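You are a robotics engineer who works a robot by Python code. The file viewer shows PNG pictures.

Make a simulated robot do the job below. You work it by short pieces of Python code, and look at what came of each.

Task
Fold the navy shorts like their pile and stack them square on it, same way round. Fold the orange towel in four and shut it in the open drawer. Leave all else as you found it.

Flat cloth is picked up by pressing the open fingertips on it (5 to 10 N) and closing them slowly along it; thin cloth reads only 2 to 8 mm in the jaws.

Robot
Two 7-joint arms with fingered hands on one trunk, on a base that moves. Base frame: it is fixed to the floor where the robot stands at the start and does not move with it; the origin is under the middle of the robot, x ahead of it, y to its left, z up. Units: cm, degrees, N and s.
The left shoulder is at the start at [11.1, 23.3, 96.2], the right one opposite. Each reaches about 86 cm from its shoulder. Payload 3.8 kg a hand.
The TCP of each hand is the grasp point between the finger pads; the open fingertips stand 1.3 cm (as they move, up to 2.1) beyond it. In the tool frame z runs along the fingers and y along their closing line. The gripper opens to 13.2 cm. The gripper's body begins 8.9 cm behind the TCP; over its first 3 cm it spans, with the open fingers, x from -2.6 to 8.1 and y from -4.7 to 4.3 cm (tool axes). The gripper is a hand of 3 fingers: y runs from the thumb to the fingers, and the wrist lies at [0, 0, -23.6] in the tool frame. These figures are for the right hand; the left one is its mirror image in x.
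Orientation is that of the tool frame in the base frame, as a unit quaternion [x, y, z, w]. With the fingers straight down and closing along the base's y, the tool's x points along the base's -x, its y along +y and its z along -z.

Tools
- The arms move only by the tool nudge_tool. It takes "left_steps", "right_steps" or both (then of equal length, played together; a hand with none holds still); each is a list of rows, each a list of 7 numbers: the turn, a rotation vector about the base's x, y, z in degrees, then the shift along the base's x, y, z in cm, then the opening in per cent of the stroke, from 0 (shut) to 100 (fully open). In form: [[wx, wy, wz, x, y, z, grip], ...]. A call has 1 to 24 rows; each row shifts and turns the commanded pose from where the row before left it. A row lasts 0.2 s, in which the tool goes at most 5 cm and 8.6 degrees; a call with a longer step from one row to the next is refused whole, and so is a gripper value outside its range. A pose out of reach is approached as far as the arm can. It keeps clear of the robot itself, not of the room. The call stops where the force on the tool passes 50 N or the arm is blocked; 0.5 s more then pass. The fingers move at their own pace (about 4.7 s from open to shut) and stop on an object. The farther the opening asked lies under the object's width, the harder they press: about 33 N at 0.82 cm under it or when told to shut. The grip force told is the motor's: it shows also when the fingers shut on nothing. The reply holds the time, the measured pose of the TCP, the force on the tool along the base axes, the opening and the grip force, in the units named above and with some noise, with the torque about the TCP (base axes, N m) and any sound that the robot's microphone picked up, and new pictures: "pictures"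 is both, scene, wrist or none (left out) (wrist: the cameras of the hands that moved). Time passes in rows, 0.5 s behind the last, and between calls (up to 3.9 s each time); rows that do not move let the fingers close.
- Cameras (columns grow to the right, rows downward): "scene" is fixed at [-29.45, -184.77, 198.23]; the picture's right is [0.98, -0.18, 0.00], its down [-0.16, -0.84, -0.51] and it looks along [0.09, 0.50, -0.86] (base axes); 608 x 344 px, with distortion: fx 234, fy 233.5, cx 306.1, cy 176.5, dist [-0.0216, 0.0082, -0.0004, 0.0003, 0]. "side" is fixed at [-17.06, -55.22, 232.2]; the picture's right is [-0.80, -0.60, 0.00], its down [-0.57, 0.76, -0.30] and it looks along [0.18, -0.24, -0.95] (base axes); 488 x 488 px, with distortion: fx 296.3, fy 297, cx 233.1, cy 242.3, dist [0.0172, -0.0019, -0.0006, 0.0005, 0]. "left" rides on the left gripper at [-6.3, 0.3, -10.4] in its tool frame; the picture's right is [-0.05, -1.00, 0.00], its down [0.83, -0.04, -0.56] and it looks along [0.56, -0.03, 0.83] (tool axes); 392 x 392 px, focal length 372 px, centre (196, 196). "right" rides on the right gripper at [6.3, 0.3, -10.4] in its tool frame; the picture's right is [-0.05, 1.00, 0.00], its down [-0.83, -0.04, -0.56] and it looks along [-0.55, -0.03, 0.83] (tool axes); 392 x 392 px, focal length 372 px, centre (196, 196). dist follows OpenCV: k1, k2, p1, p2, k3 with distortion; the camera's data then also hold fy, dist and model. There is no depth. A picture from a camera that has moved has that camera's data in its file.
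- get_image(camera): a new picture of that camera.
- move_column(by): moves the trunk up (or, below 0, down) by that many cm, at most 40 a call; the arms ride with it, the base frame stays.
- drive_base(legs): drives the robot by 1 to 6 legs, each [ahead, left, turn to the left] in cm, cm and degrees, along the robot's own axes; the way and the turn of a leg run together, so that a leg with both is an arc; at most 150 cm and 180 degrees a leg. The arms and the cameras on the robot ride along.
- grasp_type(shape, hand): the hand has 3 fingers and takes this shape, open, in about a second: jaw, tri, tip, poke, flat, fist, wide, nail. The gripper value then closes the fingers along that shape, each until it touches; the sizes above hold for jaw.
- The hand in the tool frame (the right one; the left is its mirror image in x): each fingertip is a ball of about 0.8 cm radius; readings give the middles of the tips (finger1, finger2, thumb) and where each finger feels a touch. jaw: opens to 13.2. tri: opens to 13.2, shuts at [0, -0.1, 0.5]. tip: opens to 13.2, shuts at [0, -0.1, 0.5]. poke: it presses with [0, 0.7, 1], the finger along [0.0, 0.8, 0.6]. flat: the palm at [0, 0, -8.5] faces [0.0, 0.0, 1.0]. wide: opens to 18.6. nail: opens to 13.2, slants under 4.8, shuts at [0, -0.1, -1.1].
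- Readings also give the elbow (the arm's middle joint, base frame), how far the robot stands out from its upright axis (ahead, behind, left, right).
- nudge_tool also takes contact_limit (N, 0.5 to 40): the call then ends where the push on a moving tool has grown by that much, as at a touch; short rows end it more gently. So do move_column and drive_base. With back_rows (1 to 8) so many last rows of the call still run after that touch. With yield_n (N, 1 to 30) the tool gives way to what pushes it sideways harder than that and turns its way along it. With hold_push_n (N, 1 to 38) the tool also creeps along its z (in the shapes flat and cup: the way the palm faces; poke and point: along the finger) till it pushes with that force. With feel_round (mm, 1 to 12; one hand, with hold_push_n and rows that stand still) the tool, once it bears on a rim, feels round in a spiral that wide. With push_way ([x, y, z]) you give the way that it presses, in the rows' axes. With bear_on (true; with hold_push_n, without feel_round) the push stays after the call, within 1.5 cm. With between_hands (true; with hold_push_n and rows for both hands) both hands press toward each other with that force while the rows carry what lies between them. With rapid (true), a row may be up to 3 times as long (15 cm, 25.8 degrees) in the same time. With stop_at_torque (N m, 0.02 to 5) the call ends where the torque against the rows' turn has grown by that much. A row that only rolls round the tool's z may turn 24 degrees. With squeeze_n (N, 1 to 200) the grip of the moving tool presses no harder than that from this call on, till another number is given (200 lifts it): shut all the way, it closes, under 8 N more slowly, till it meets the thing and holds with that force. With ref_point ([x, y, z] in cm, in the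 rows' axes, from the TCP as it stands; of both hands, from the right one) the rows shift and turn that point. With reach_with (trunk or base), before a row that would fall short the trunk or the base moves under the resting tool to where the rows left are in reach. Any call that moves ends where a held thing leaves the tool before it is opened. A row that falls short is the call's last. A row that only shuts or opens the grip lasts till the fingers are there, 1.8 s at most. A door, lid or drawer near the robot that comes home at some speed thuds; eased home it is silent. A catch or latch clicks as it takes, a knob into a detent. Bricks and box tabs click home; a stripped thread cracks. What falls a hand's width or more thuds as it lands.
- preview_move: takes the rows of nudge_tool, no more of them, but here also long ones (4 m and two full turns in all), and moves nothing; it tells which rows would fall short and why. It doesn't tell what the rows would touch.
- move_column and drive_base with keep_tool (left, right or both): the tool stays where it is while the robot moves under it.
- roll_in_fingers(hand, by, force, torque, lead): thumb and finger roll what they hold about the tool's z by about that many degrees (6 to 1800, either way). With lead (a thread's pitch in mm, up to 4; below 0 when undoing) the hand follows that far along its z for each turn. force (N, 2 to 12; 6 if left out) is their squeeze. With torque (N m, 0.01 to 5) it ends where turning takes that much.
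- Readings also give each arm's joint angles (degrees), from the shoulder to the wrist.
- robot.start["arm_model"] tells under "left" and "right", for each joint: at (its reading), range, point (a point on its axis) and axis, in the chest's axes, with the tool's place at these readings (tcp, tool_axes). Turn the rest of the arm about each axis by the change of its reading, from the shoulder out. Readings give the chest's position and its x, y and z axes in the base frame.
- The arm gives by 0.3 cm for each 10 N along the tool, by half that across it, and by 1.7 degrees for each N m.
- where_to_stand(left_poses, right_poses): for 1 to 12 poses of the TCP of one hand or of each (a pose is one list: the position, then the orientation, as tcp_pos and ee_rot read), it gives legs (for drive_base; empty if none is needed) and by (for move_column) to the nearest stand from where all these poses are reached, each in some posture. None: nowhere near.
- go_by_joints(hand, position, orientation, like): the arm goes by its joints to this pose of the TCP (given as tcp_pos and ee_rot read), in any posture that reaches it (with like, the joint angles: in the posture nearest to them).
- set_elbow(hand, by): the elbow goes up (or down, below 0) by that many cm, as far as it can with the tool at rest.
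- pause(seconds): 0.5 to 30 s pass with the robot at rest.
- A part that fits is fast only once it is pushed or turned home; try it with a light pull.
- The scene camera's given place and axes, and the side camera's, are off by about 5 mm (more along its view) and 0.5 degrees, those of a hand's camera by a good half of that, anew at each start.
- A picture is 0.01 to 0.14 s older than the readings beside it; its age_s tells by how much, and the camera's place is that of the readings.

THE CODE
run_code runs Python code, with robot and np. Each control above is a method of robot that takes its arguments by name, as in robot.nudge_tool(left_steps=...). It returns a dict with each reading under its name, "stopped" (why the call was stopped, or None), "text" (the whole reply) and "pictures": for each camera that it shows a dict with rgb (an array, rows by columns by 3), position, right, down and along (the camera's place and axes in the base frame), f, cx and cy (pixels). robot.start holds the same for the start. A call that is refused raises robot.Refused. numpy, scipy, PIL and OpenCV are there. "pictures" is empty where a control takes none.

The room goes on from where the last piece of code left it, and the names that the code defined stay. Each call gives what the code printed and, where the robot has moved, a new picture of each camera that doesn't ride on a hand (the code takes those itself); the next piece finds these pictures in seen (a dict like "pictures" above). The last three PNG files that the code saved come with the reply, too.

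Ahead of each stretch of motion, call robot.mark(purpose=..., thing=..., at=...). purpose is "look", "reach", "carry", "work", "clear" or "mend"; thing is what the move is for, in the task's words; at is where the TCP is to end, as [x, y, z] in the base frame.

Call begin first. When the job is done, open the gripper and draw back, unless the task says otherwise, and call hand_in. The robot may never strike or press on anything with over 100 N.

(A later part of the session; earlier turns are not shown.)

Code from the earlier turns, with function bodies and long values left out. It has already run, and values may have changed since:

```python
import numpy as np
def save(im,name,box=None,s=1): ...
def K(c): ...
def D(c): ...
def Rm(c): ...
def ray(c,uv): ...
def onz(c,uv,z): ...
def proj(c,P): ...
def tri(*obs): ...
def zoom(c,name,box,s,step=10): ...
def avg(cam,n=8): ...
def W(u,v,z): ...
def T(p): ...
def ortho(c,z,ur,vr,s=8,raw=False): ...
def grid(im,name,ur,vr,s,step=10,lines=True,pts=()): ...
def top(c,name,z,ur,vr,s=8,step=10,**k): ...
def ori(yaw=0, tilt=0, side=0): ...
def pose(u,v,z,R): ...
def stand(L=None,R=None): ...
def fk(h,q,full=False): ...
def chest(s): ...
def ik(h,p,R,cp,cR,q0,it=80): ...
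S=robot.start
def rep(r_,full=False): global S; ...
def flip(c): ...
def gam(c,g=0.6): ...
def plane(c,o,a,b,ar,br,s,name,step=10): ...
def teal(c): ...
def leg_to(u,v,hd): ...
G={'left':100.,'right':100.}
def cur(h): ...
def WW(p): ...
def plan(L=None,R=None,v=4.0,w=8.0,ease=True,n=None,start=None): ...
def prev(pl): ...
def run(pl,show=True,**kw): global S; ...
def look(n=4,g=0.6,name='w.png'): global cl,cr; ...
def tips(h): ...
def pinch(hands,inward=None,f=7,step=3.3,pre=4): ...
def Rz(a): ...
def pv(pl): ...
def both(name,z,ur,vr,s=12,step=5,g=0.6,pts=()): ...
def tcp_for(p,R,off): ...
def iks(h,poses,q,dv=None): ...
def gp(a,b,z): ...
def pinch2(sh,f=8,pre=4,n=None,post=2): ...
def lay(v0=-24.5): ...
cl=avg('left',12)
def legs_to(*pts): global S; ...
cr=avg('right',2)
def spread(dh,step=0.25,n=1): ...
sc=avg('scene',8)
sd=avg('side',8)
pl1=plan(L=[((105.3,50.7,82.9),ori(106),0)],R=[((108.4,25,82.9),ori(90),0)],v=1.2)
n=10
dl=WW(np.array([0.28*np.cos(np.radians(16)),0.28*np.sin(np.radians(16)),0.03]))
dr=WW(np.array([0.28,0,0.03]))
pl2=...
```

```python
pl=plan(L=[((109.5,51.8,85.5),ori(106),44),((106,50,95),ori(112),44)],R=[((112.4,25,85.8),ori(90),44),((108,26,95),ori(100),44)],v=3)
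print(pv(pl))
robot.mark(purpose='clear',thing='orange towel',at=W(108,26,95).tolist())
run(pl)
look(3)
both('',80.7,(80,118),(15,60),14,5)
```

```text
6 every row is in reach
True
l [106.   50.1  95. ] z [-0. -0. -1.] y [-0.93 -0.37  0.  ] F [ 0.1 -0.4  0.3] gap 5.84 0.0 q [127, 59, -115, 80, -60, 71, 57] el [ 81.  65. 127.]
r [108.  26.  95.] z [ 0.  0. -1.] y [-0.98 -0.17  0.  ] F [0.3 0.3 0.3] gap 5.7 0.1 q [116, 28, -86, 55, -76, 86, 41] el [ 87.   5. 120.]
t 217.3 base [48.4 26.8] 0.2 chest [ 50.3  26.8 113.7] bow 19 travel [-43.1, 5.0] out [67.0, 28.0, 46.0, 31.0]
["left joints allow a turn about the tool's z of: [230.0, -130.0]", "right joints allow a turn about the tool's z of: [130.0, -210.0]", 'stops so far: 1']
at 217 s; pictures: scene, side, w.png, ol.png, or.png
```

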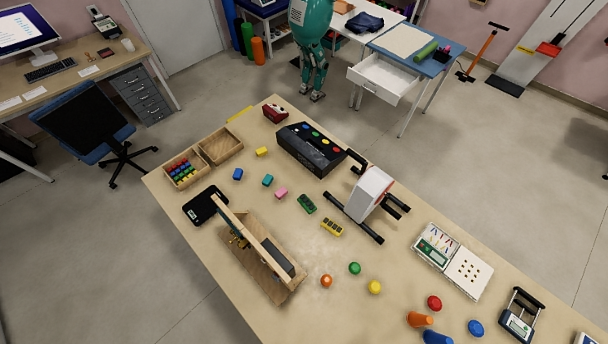

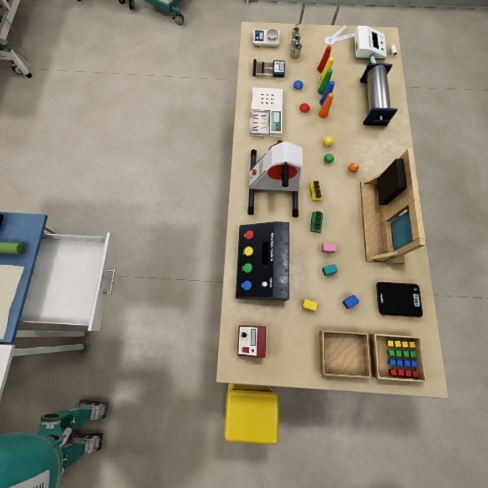

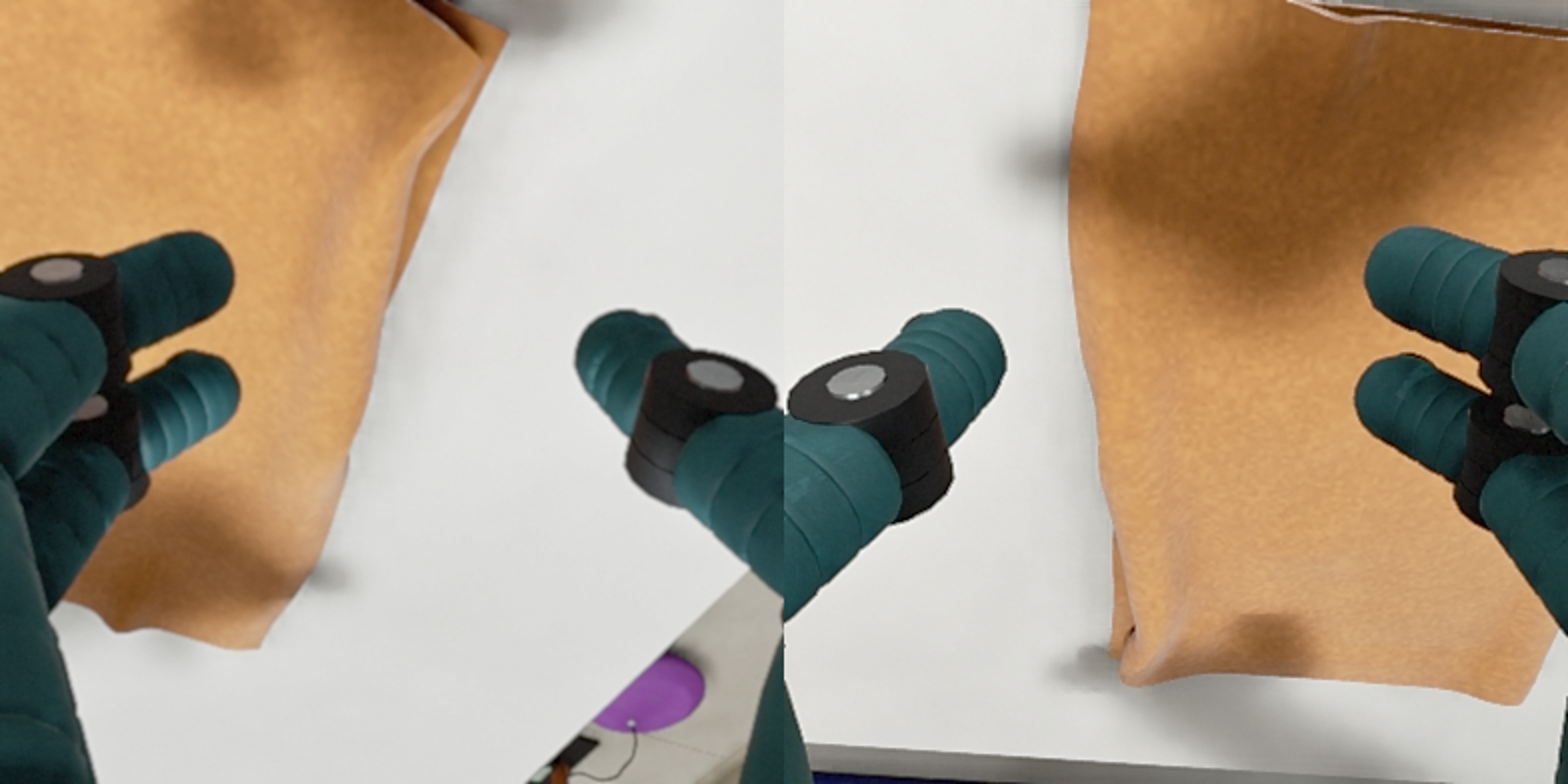

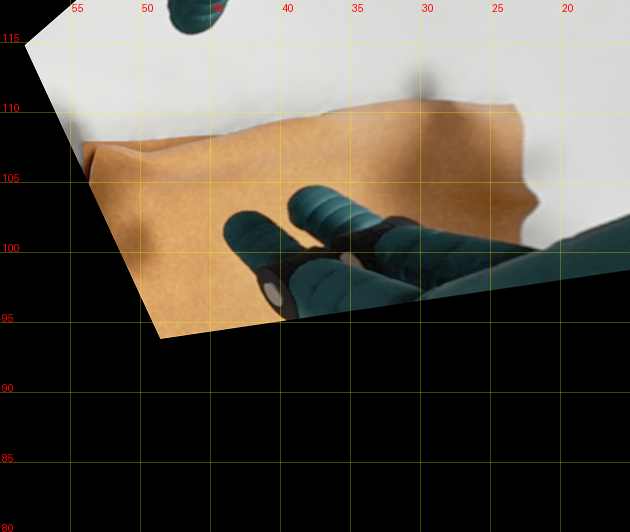

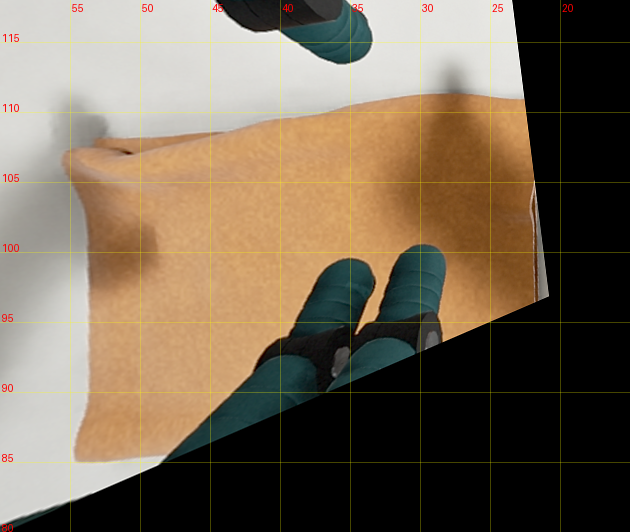

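```python
look(8)
zoom(gam(cl,0.8),'a.png',(170,0,290,120),8,10)
zoom(gam(cr,0.8),'b.png',(140,270,240,360),9,10)
```

```text
at 217 s; pictures: w.png, a.png, b.png
```

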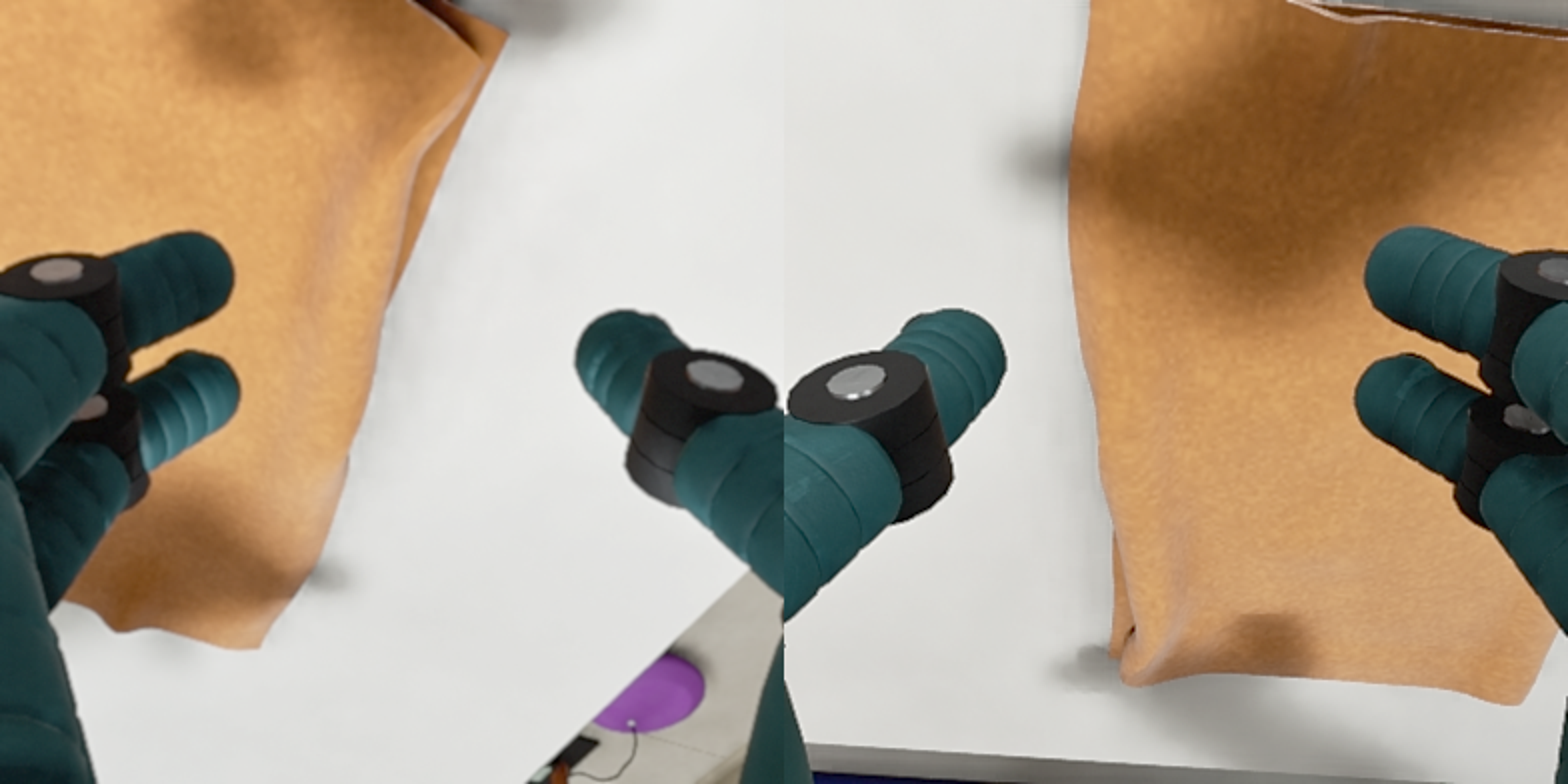

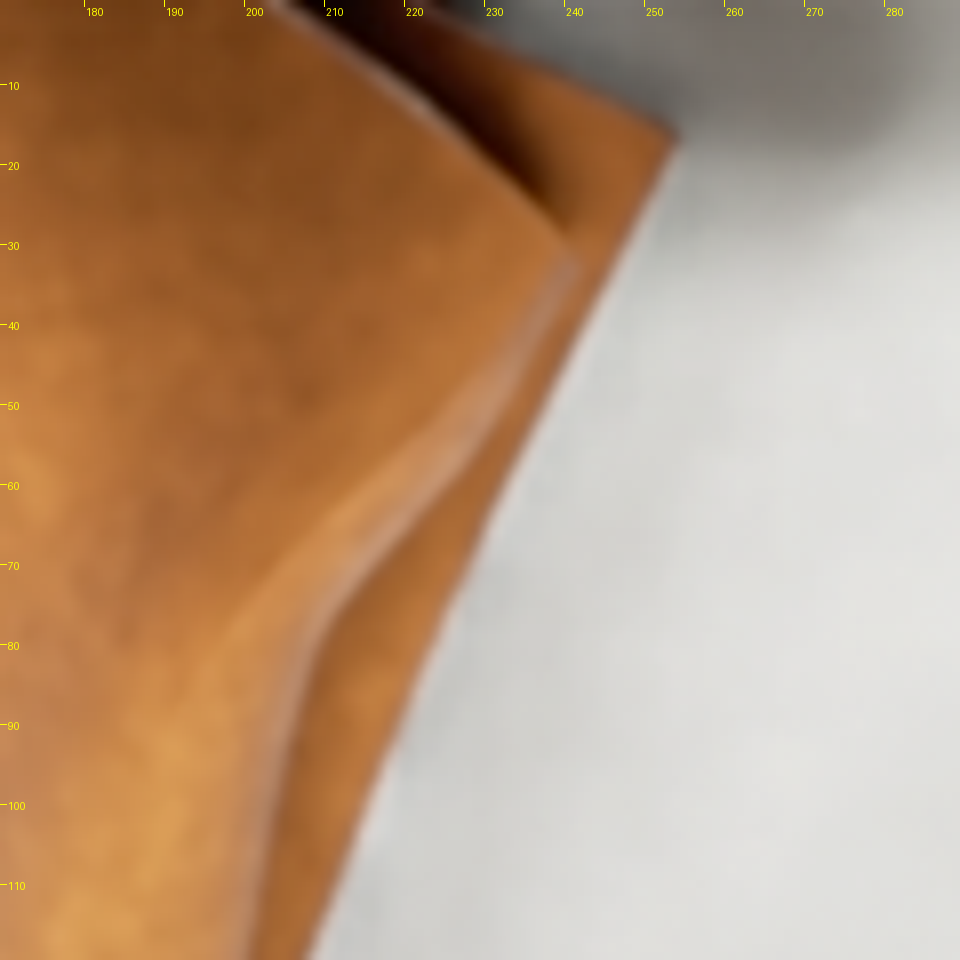

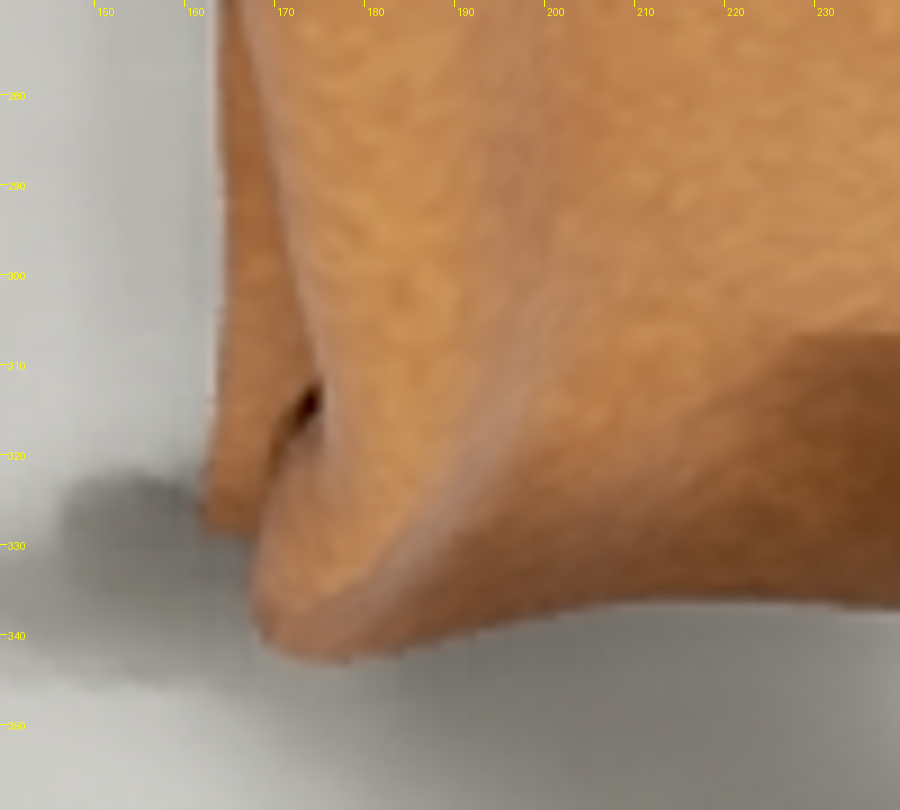

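```python
L=[((106.5,40,98),ori(55),42),((106.5,25.5,90),ori(0),42),((106.5,25.5,82),ori(0),42),((106,30,92),ori(0),0),((105.5,42,93),ori(0),0),((104.5,51,83.5),ori(0),0)]
R=[((94,22,98),ori(50),42),((89,25.5,90),ori(0),42),((89,25.5,82),ori(0),42),((89,30,92),ori(0),0),((89,42,93),ori(0),0),((88.5,51,83.5),ori(0),0)]
for k in (2,3,5,6):
    pl=plan(L=L[:k],R=R[:k]);pv(pl)
```

```text
16 every row is in reach
18 every row is in reach
29 every row is in reach
32 every row is in reach
at 217 s; pictures: scene, side
```

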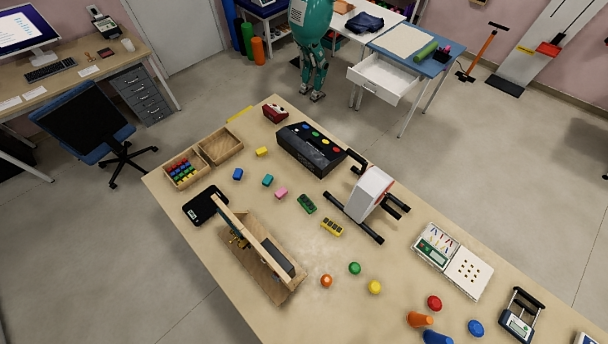

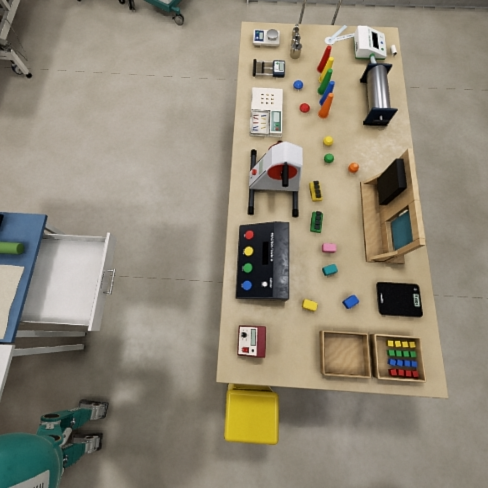

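```python
L=[((106.5,40,97),ori(55),42),((106.5,25.5,92),ori(0),42)]
R=[((94,24,97),ori(50),42),((89,25.5,92),ori(0),42)]
pl=plan(L=L,R=R)
if pv(pl):
    robot.mark(purpose='reach',thing='orange towel',at=W(89,25.5,92).tolist())
    run(pl)
    look(4)
    both('',80.7,(78,118),(12,58),14,5)
    print(tips('left'),tips('right'))
```

```text
16 every row is in reach
l [106.4  25.5  92.1] z [-0. -0. -1.] y [ 0.  1. -0.] F [ 0.1 -0.2  0.1] gap 5.57 0.0 q [120, 25, -98, 57, -67, 78, -37] el [ 87.  47. 120.]
r [89.  25.5 92. ] z [-0. -0. -1.] y [-0.  1. -0.] F [-0.   0.1  0.3] gap 5.54 0.0 q [138, 40, -114, 109, -64, 56, 172] el [ 83.   1. 131.]
t 220.9 base [48.4 26.8] 0.2 chest [ 50.4  26.8 113.4] bow 19 travel [-43.1, 5.0] out [67.0, 28.0, 30.0, 33.0]
["left joints allow a turn about the tool's z of: [130.0, -220.0]", "right joints allow a turn about the tool's z of: [40.0, -350.0]", 'stops so far: 1']
[[107.7  29.1  91.5]
 [105.2  29.1  91.6]
 [106.4  21.8  91.7]] [[87.7 29.1 91.5]
 [90.3 29.  91.4]
 [89.  21.9 91.7]]
at 221 s; pictures: scene, side, w.png, ol.png, or.png
```

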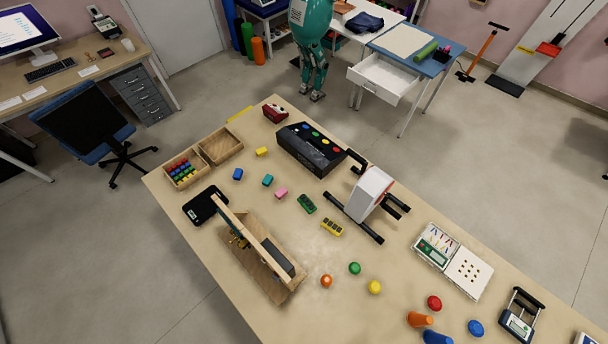

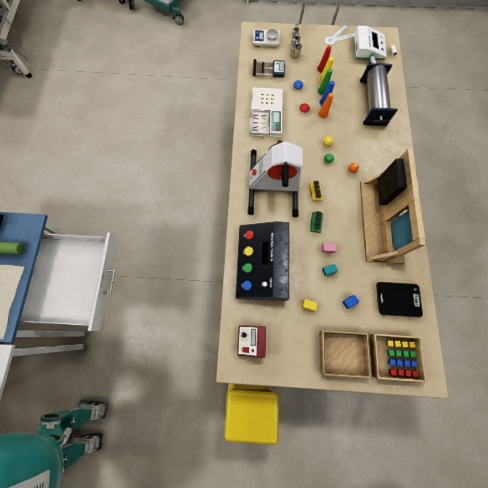

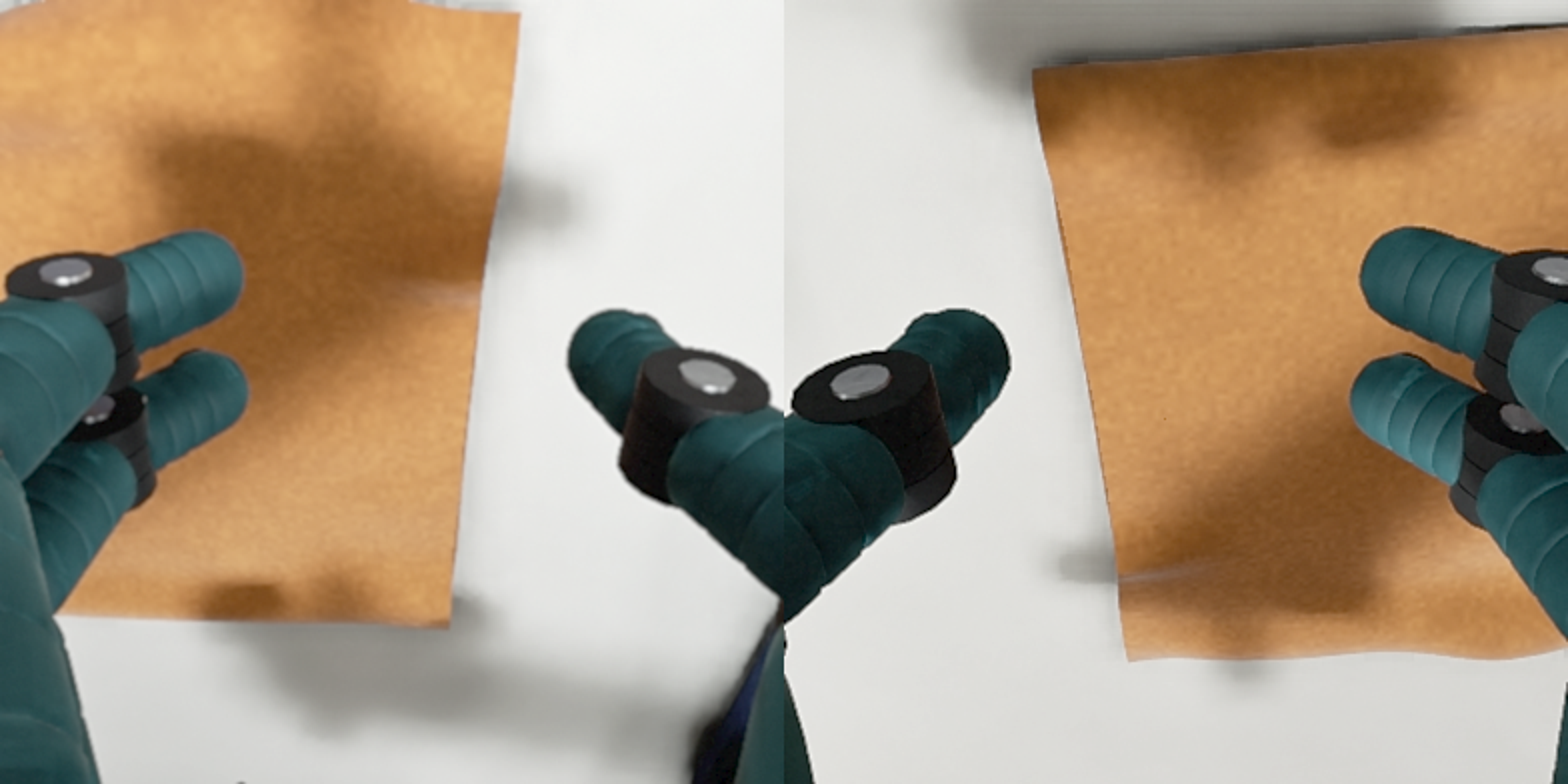

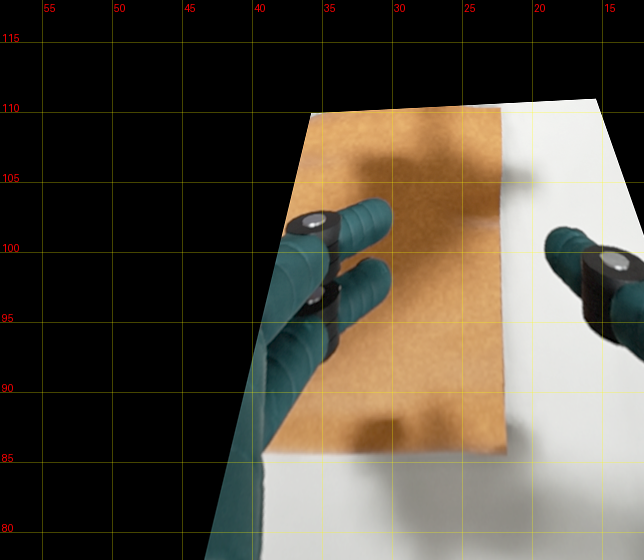

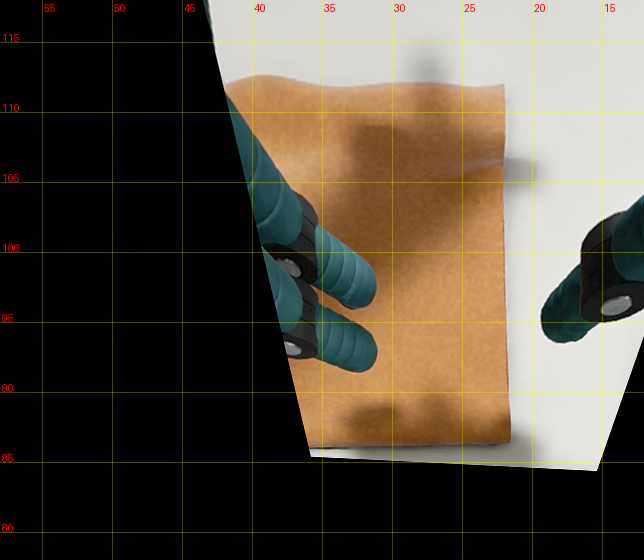

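```python
Ro=ori(0,0,1.2)
L=[((105.6,35.5,87),Ro,42),((105.3,38.0,82.4),Ro,42)]
R=[((89,35.1,87),Ro,42),((89,37.6,82.4),Ro,42)]
pl=plan(L=L,R=R,v=3)
if pv(pl):
    robot.mark(purpose='reach',thing='orange towel',at=W(89,37.6,82).tolist())
    run(pl)
    look(3)
    print(tips('left'),tips('right'))
```

```text
8 every row is in reach
l [105.3  38.   82.4] z [ 0.    0.02 -1.  ] y [0.   1.   0.02] F [-0.1 -0.2  0.3] gap 5.54 0.0 q [112, 41, -104, 75, -75, 66, -37] el [ 86.  57. 118.]
r [89.  37.6 82.4] z [ 0.    0.02 -1.  ] y [-0.    1.    0.02] F [-0.   0.1  0.5] gap 5.54 0.1 q [134, 13, -119, 88, -58, 46, 173] el [ 84.  15. 125.]
t 223.1 base [48.4 26.8] 0.2 chest [ 50.4  26.8 113.4] bow 19 travel [-43.1, 5.0] out [66.0, 28.0, 38.0, 31.0]
["left joints allow a turn about the tool's z of: [130.0, -230.0]", "right joints allow a turn about the tool's z of: [40.0, -350.0]", 'stops so far: 1']
[[106.6  41.7  82. ]
 [104.1  41.6  82. ]
 [105.3  34.3  81.9]] [[87.7 41.2 82. ]
 [90.2 41.1 81.9]
 [89.  33.9 82. ]]
at 223 s; pictures: scene, side, w.png
```

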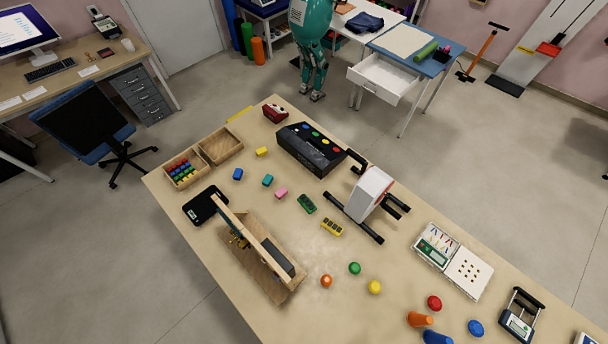

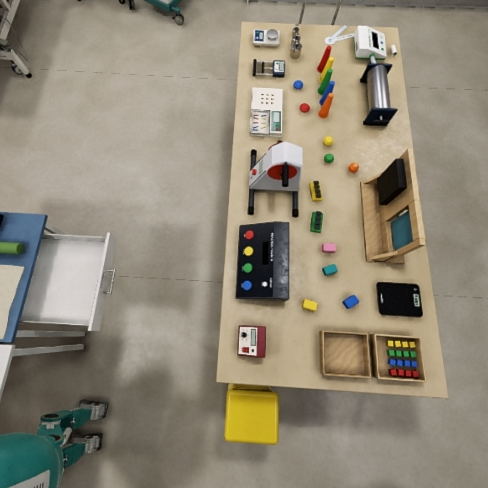

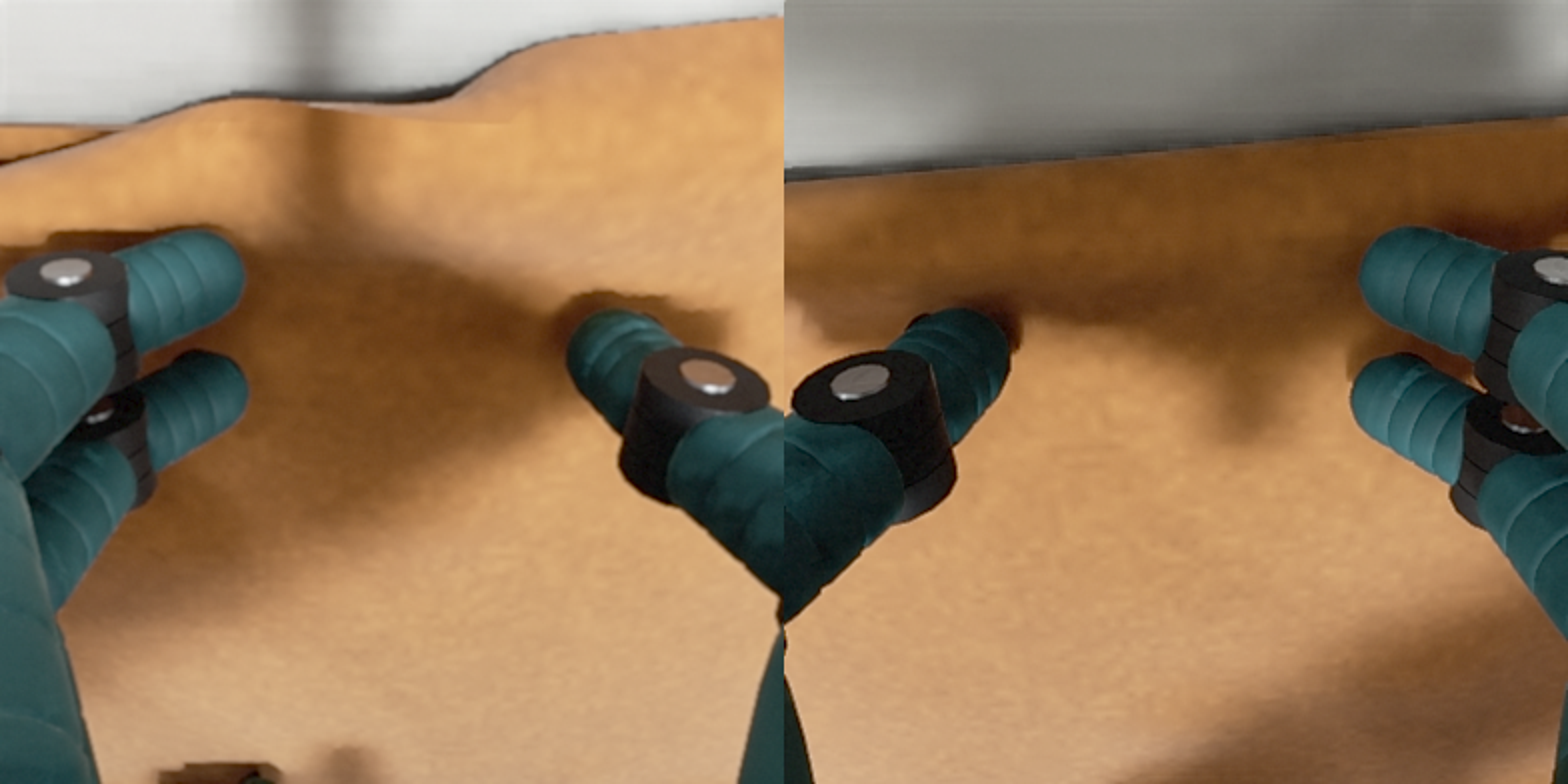

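```python
cl0,cr0=cl,cr
robot.mark(purpose='reach',thing='orange towel',at=W(89,37.6,81.8).tolist())
pinch2({'left':(0,0,0),'right':(0,0,0)},f=8,pre=5,post=3)
look(4)
sc=avg('scene',8)
top(sc,'b.png',80.5,(70,130),(5,70),10,5)
```

```text
l [105.3  38.   81.6] z [ 0.01  0.02 -1.  ] y [0.   1.   0.02] F [-3.1 -0.1  8.3] gap 0.97 33.2 q [111, 41, -105, 75, -75, 65, -37] el [ 86.  57. 117.]
r [89.  37.7 81.9] z [ 0.01  0.02 -1.  ] y [0.   1.   0.02] F [2.1 0.1 7.9] gap 0.76 33.1 q [133, 12, -120, 87, -58, 45, 173] el [ 84.  15. 125.]
t 230.0 base [48.4 26.8] 0.2 chest [ 50.3  26.8 113.4] bow 19 travel [-43.1, 5.0] out [66.0, 28.0, 38.0, 31.0]
["left joints allow a turn about the tool's z of: [130.0, -230.0]", "right joints allow a turn about the tool's z of: [40.0, -350.0]", 'stops so far: 1']
[[-1.23, 1.09, 0.47], [1.26, 0.97, 0.43], [0.02, -1.09, 0.27]]
[[1.22, 0.41, 0.46], [-1.18, 0.54, 0.38], [-0.04, -1.57, 0.35]]
at 230 s; pictures: scene, side, w.png, b.png
```

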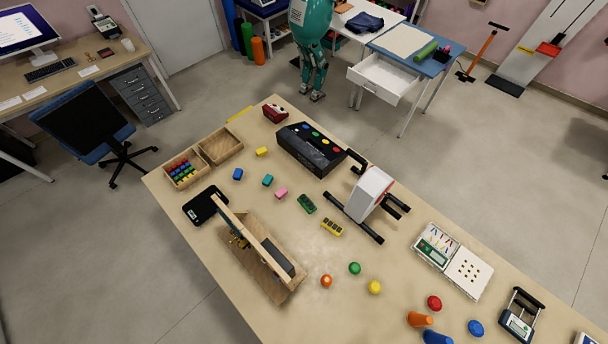

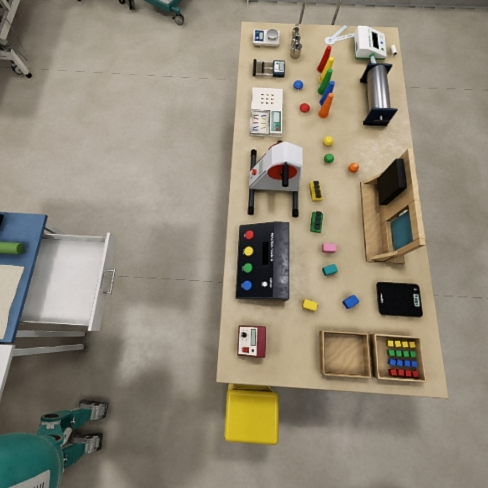

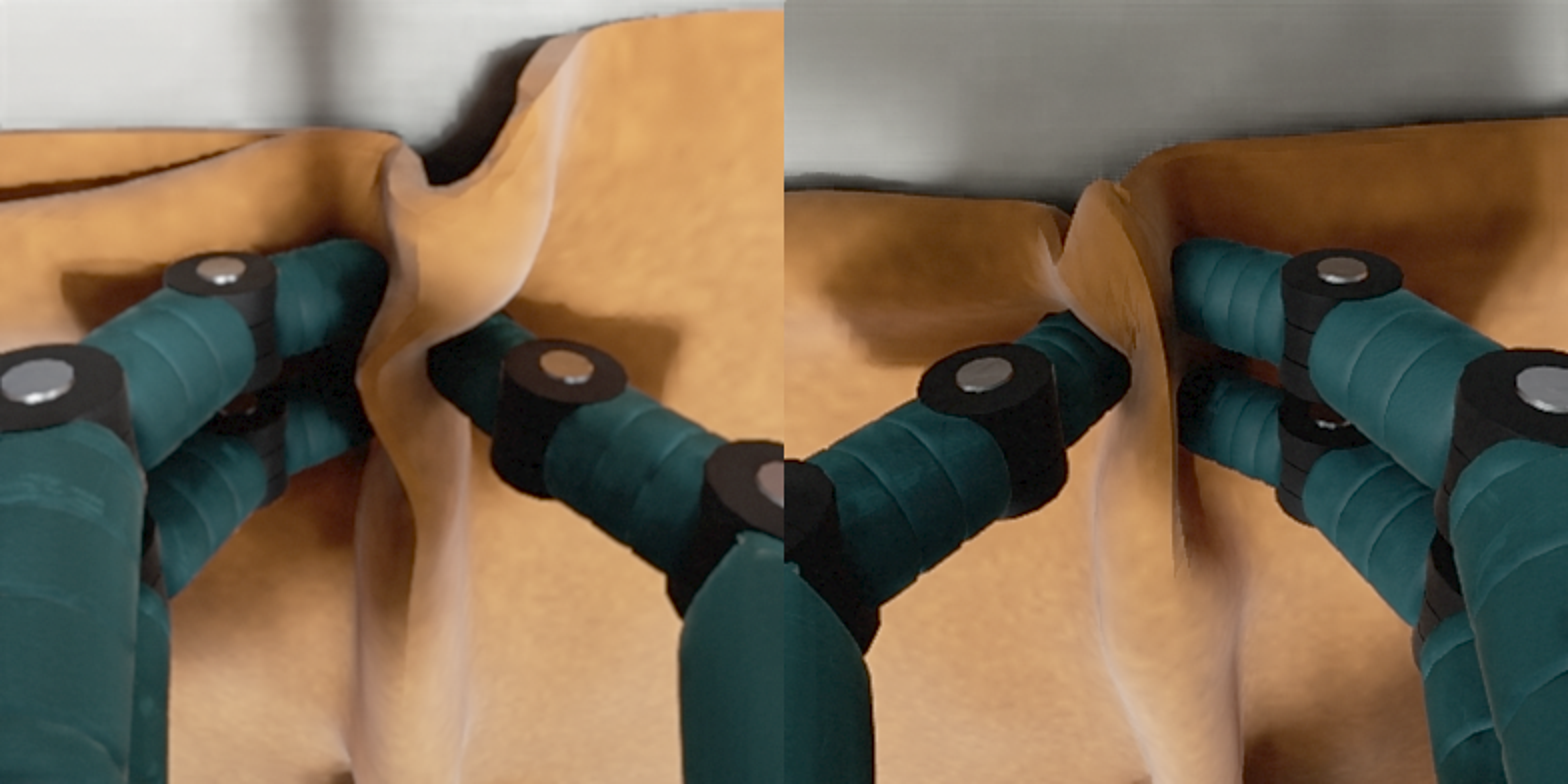

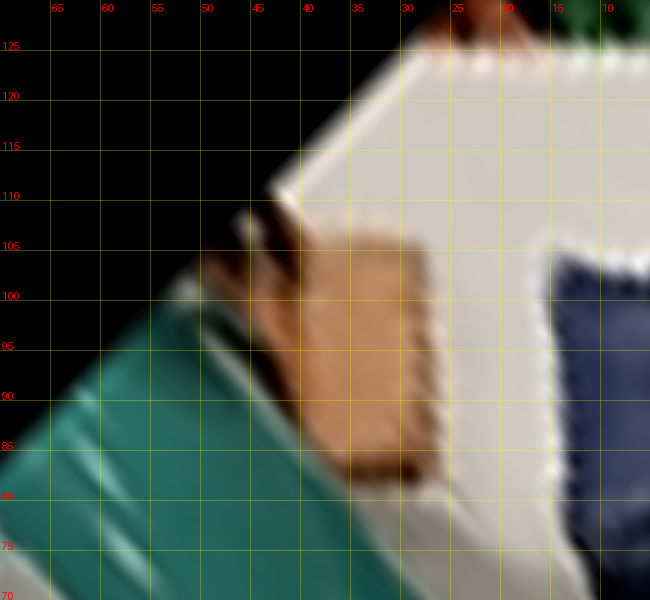

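```python
Ro=ori(0,0,0)
pl=plan(L=[((105.1,38.0,89),Ro,0)],R=[((89.2,37.7,89.2),Ro,0)],v=1.6)
if pv(pl):
    robot.mark(purpose='work',thing='orange towel',at=W(89.2,37.7,100).tolist())
    run(pl)
    look(4)
    sc=avg('scene',8)
    zoom(sc,'b.png',(310,0,390,45),10,10)
```

```text
7 every row is in reach
l [105.1  38.   88.6] z [-0.01 -0.   -1.  ] y [-0.  1. -0.] F [-0.2 -0.6 -0.2] gap 0.92 32.8 q [116, 45, -101, 78, -71, 71, -38] el [ 85.  59. 121.]
r [89.1 37.6 88.8] z [-0. -0. -1.] y [-0.  1. -0.] F [ 0.1  0.1 -0.3] gap 0.74 33.1 q [139, 17, -115, 89, -53, 53, 170] el [ 83.  13. 129.]
t 231.9 base [48.4 26.8] 0.2 chest [ 50.4  26.8 113.4] bow 19 travel [-43.1, 5.0] out [66.0, 28.0, 40.0, 31.0]
["left joints allow a turn about the tool's z of: [130.0, -230.0]", "right joints allow a turn about the tool's z of: [40.0, -350.0]", 'stops so far: 1']
at 232 s; pictures: scene, side, w.png, b.png
```

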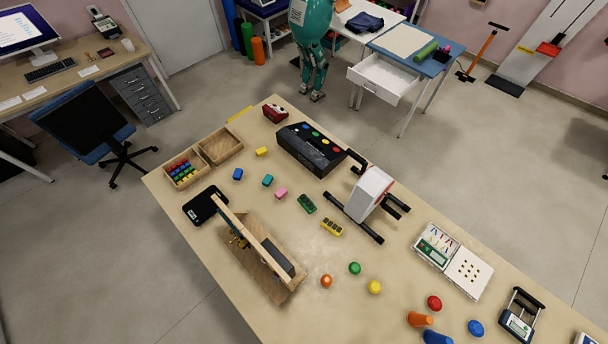

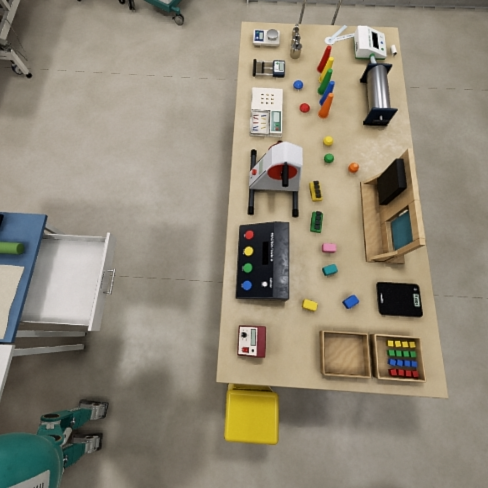

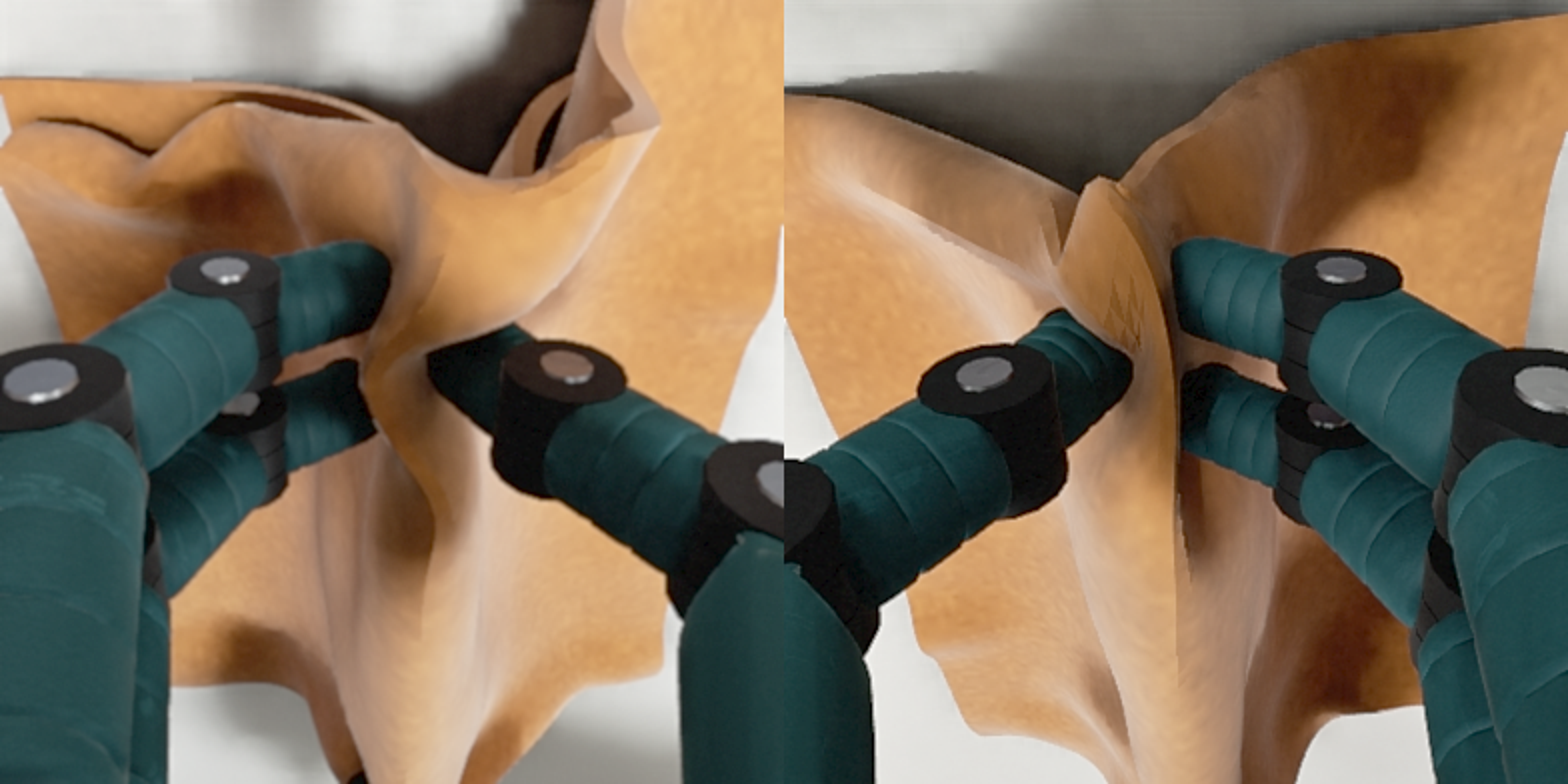

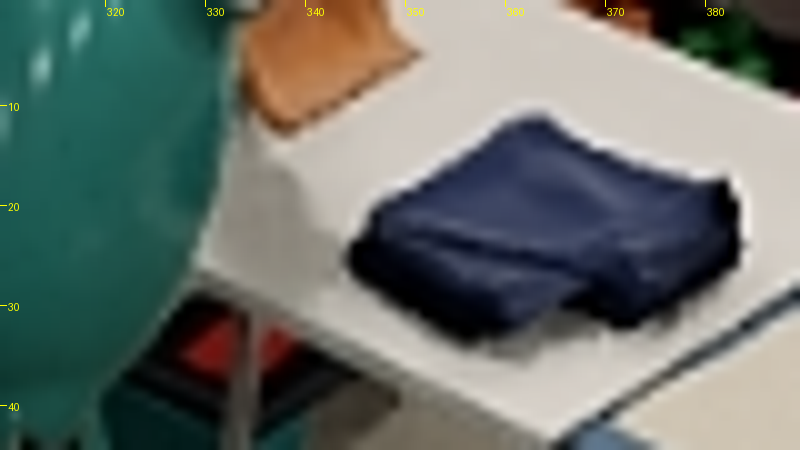

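```python
pl=plan(L=[((105.1,38.0,101),Ro,0)],R=[((89.1,37.6,101.2),Ro,0)],v=2.2)
if pv(pl):
    run(pl)
    look(4)
    sc=avg('scene',8)
    zoom(sc,'b.png',(310,0,390,45),10,10)
```

```text
8 every row is in reach
l [105.1  38.  101. ] z [ 0. -0. -1.] y [-0.  1. -0.] F [-0.5 -0.5  0. ] gap 0.92 33.4 q [126, 48, -98, 76, -65, 83, -40] el [ 84.  59. 127.]
r [ 89.1  37.6 101.2] z [-0.01 -0.   -1.  ] y [ 0.  1. -0.] F [ 0.   0.2 -0.3] gap 0.74 32.8 q [148, 24, -108, 86, -45, 67, 165] el [ 80.  11. 135.]
t 233.8 base [48.4 26.8] 0.2 chest [ 50.3  26.8 113.5] bow 19 travel [-43.1, 5.0] out [66.0, 28.0, 40.0, 30.0]
["left joints allow a turn about the tool's z of: [130.0, -230.0]", "right joints allow a turn about the tool's z of: [40.0, -350.0]", 'stops so far: 1']
at 235 s; pictures: scene, side, w.png, b.png
```

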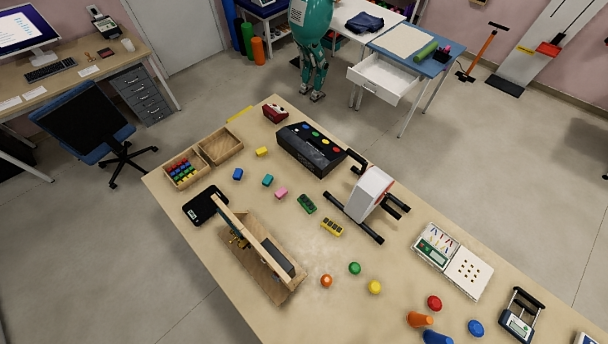

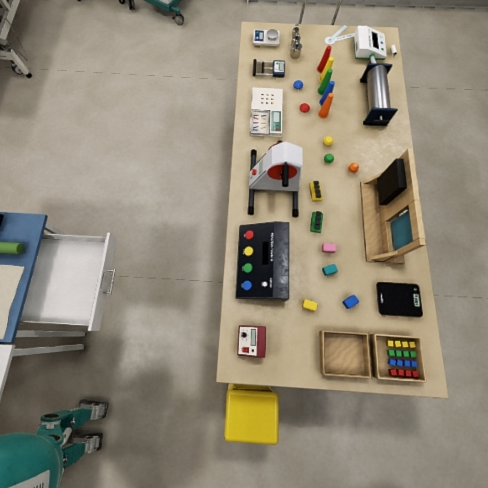

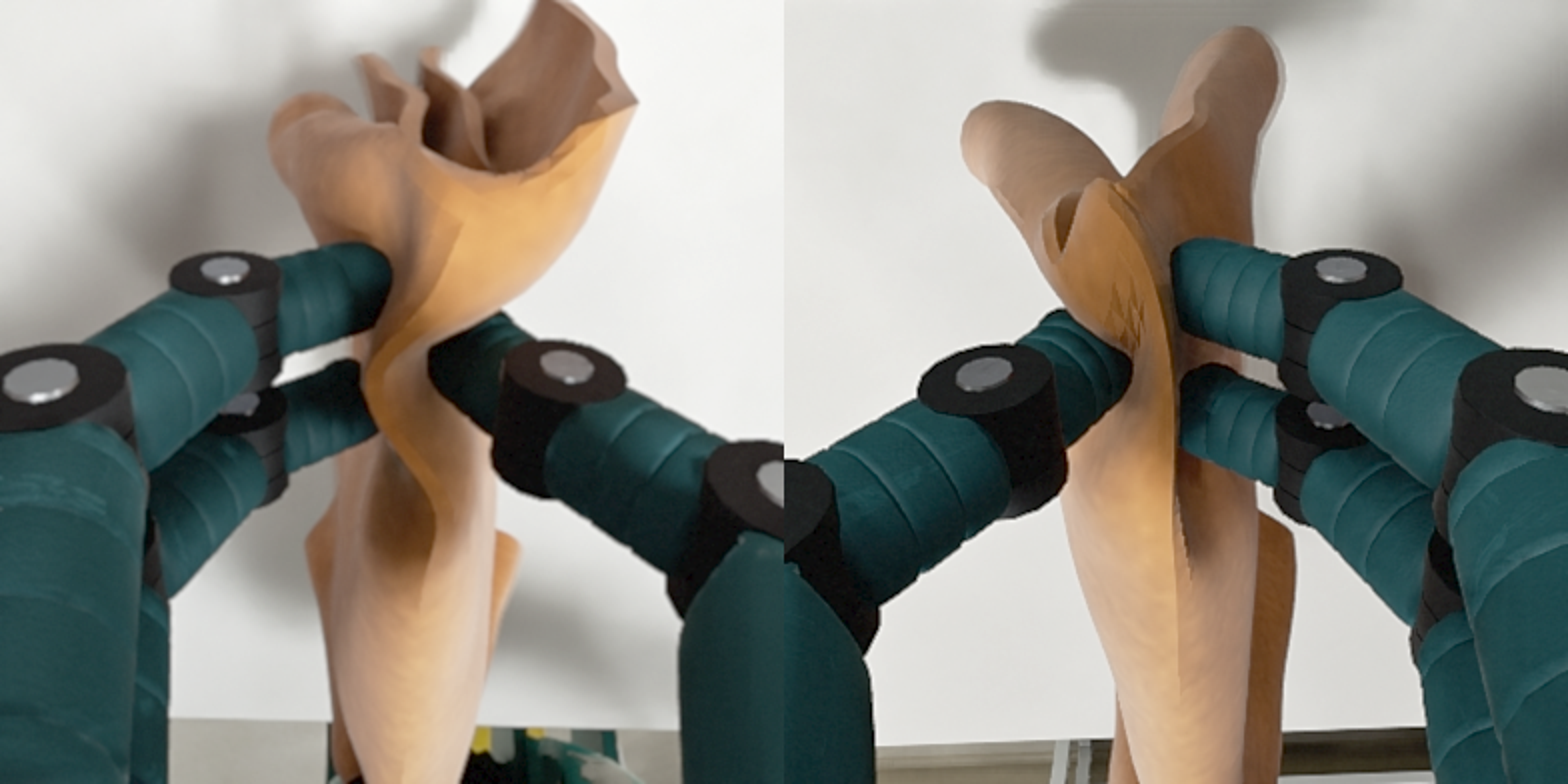

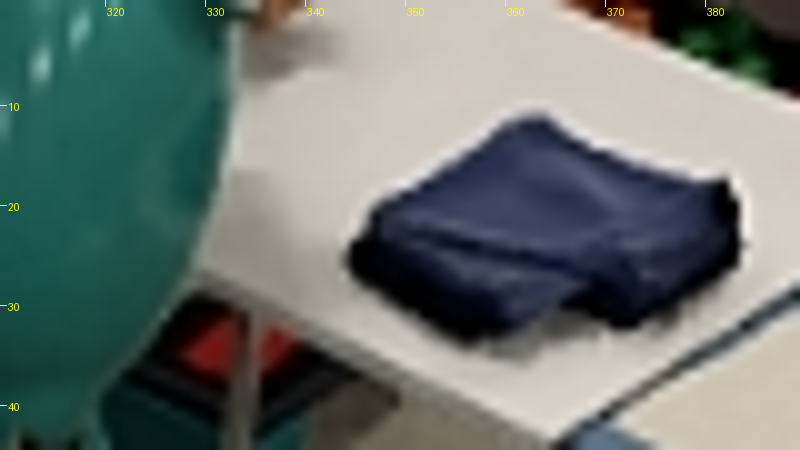

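```python
sd=avg('side',12);sc=avg('scene',12)
zoom(sd,'a.png',(0,205,135,365),7,10)
zoom(sc,'b.png',(335,35,445,145),9,10)
zoom(gam(cl,0.8),'c.png',(120,0,330,130),6,10)
```

```text
at 235 s; pictures: a.png, b.png, c.png
```

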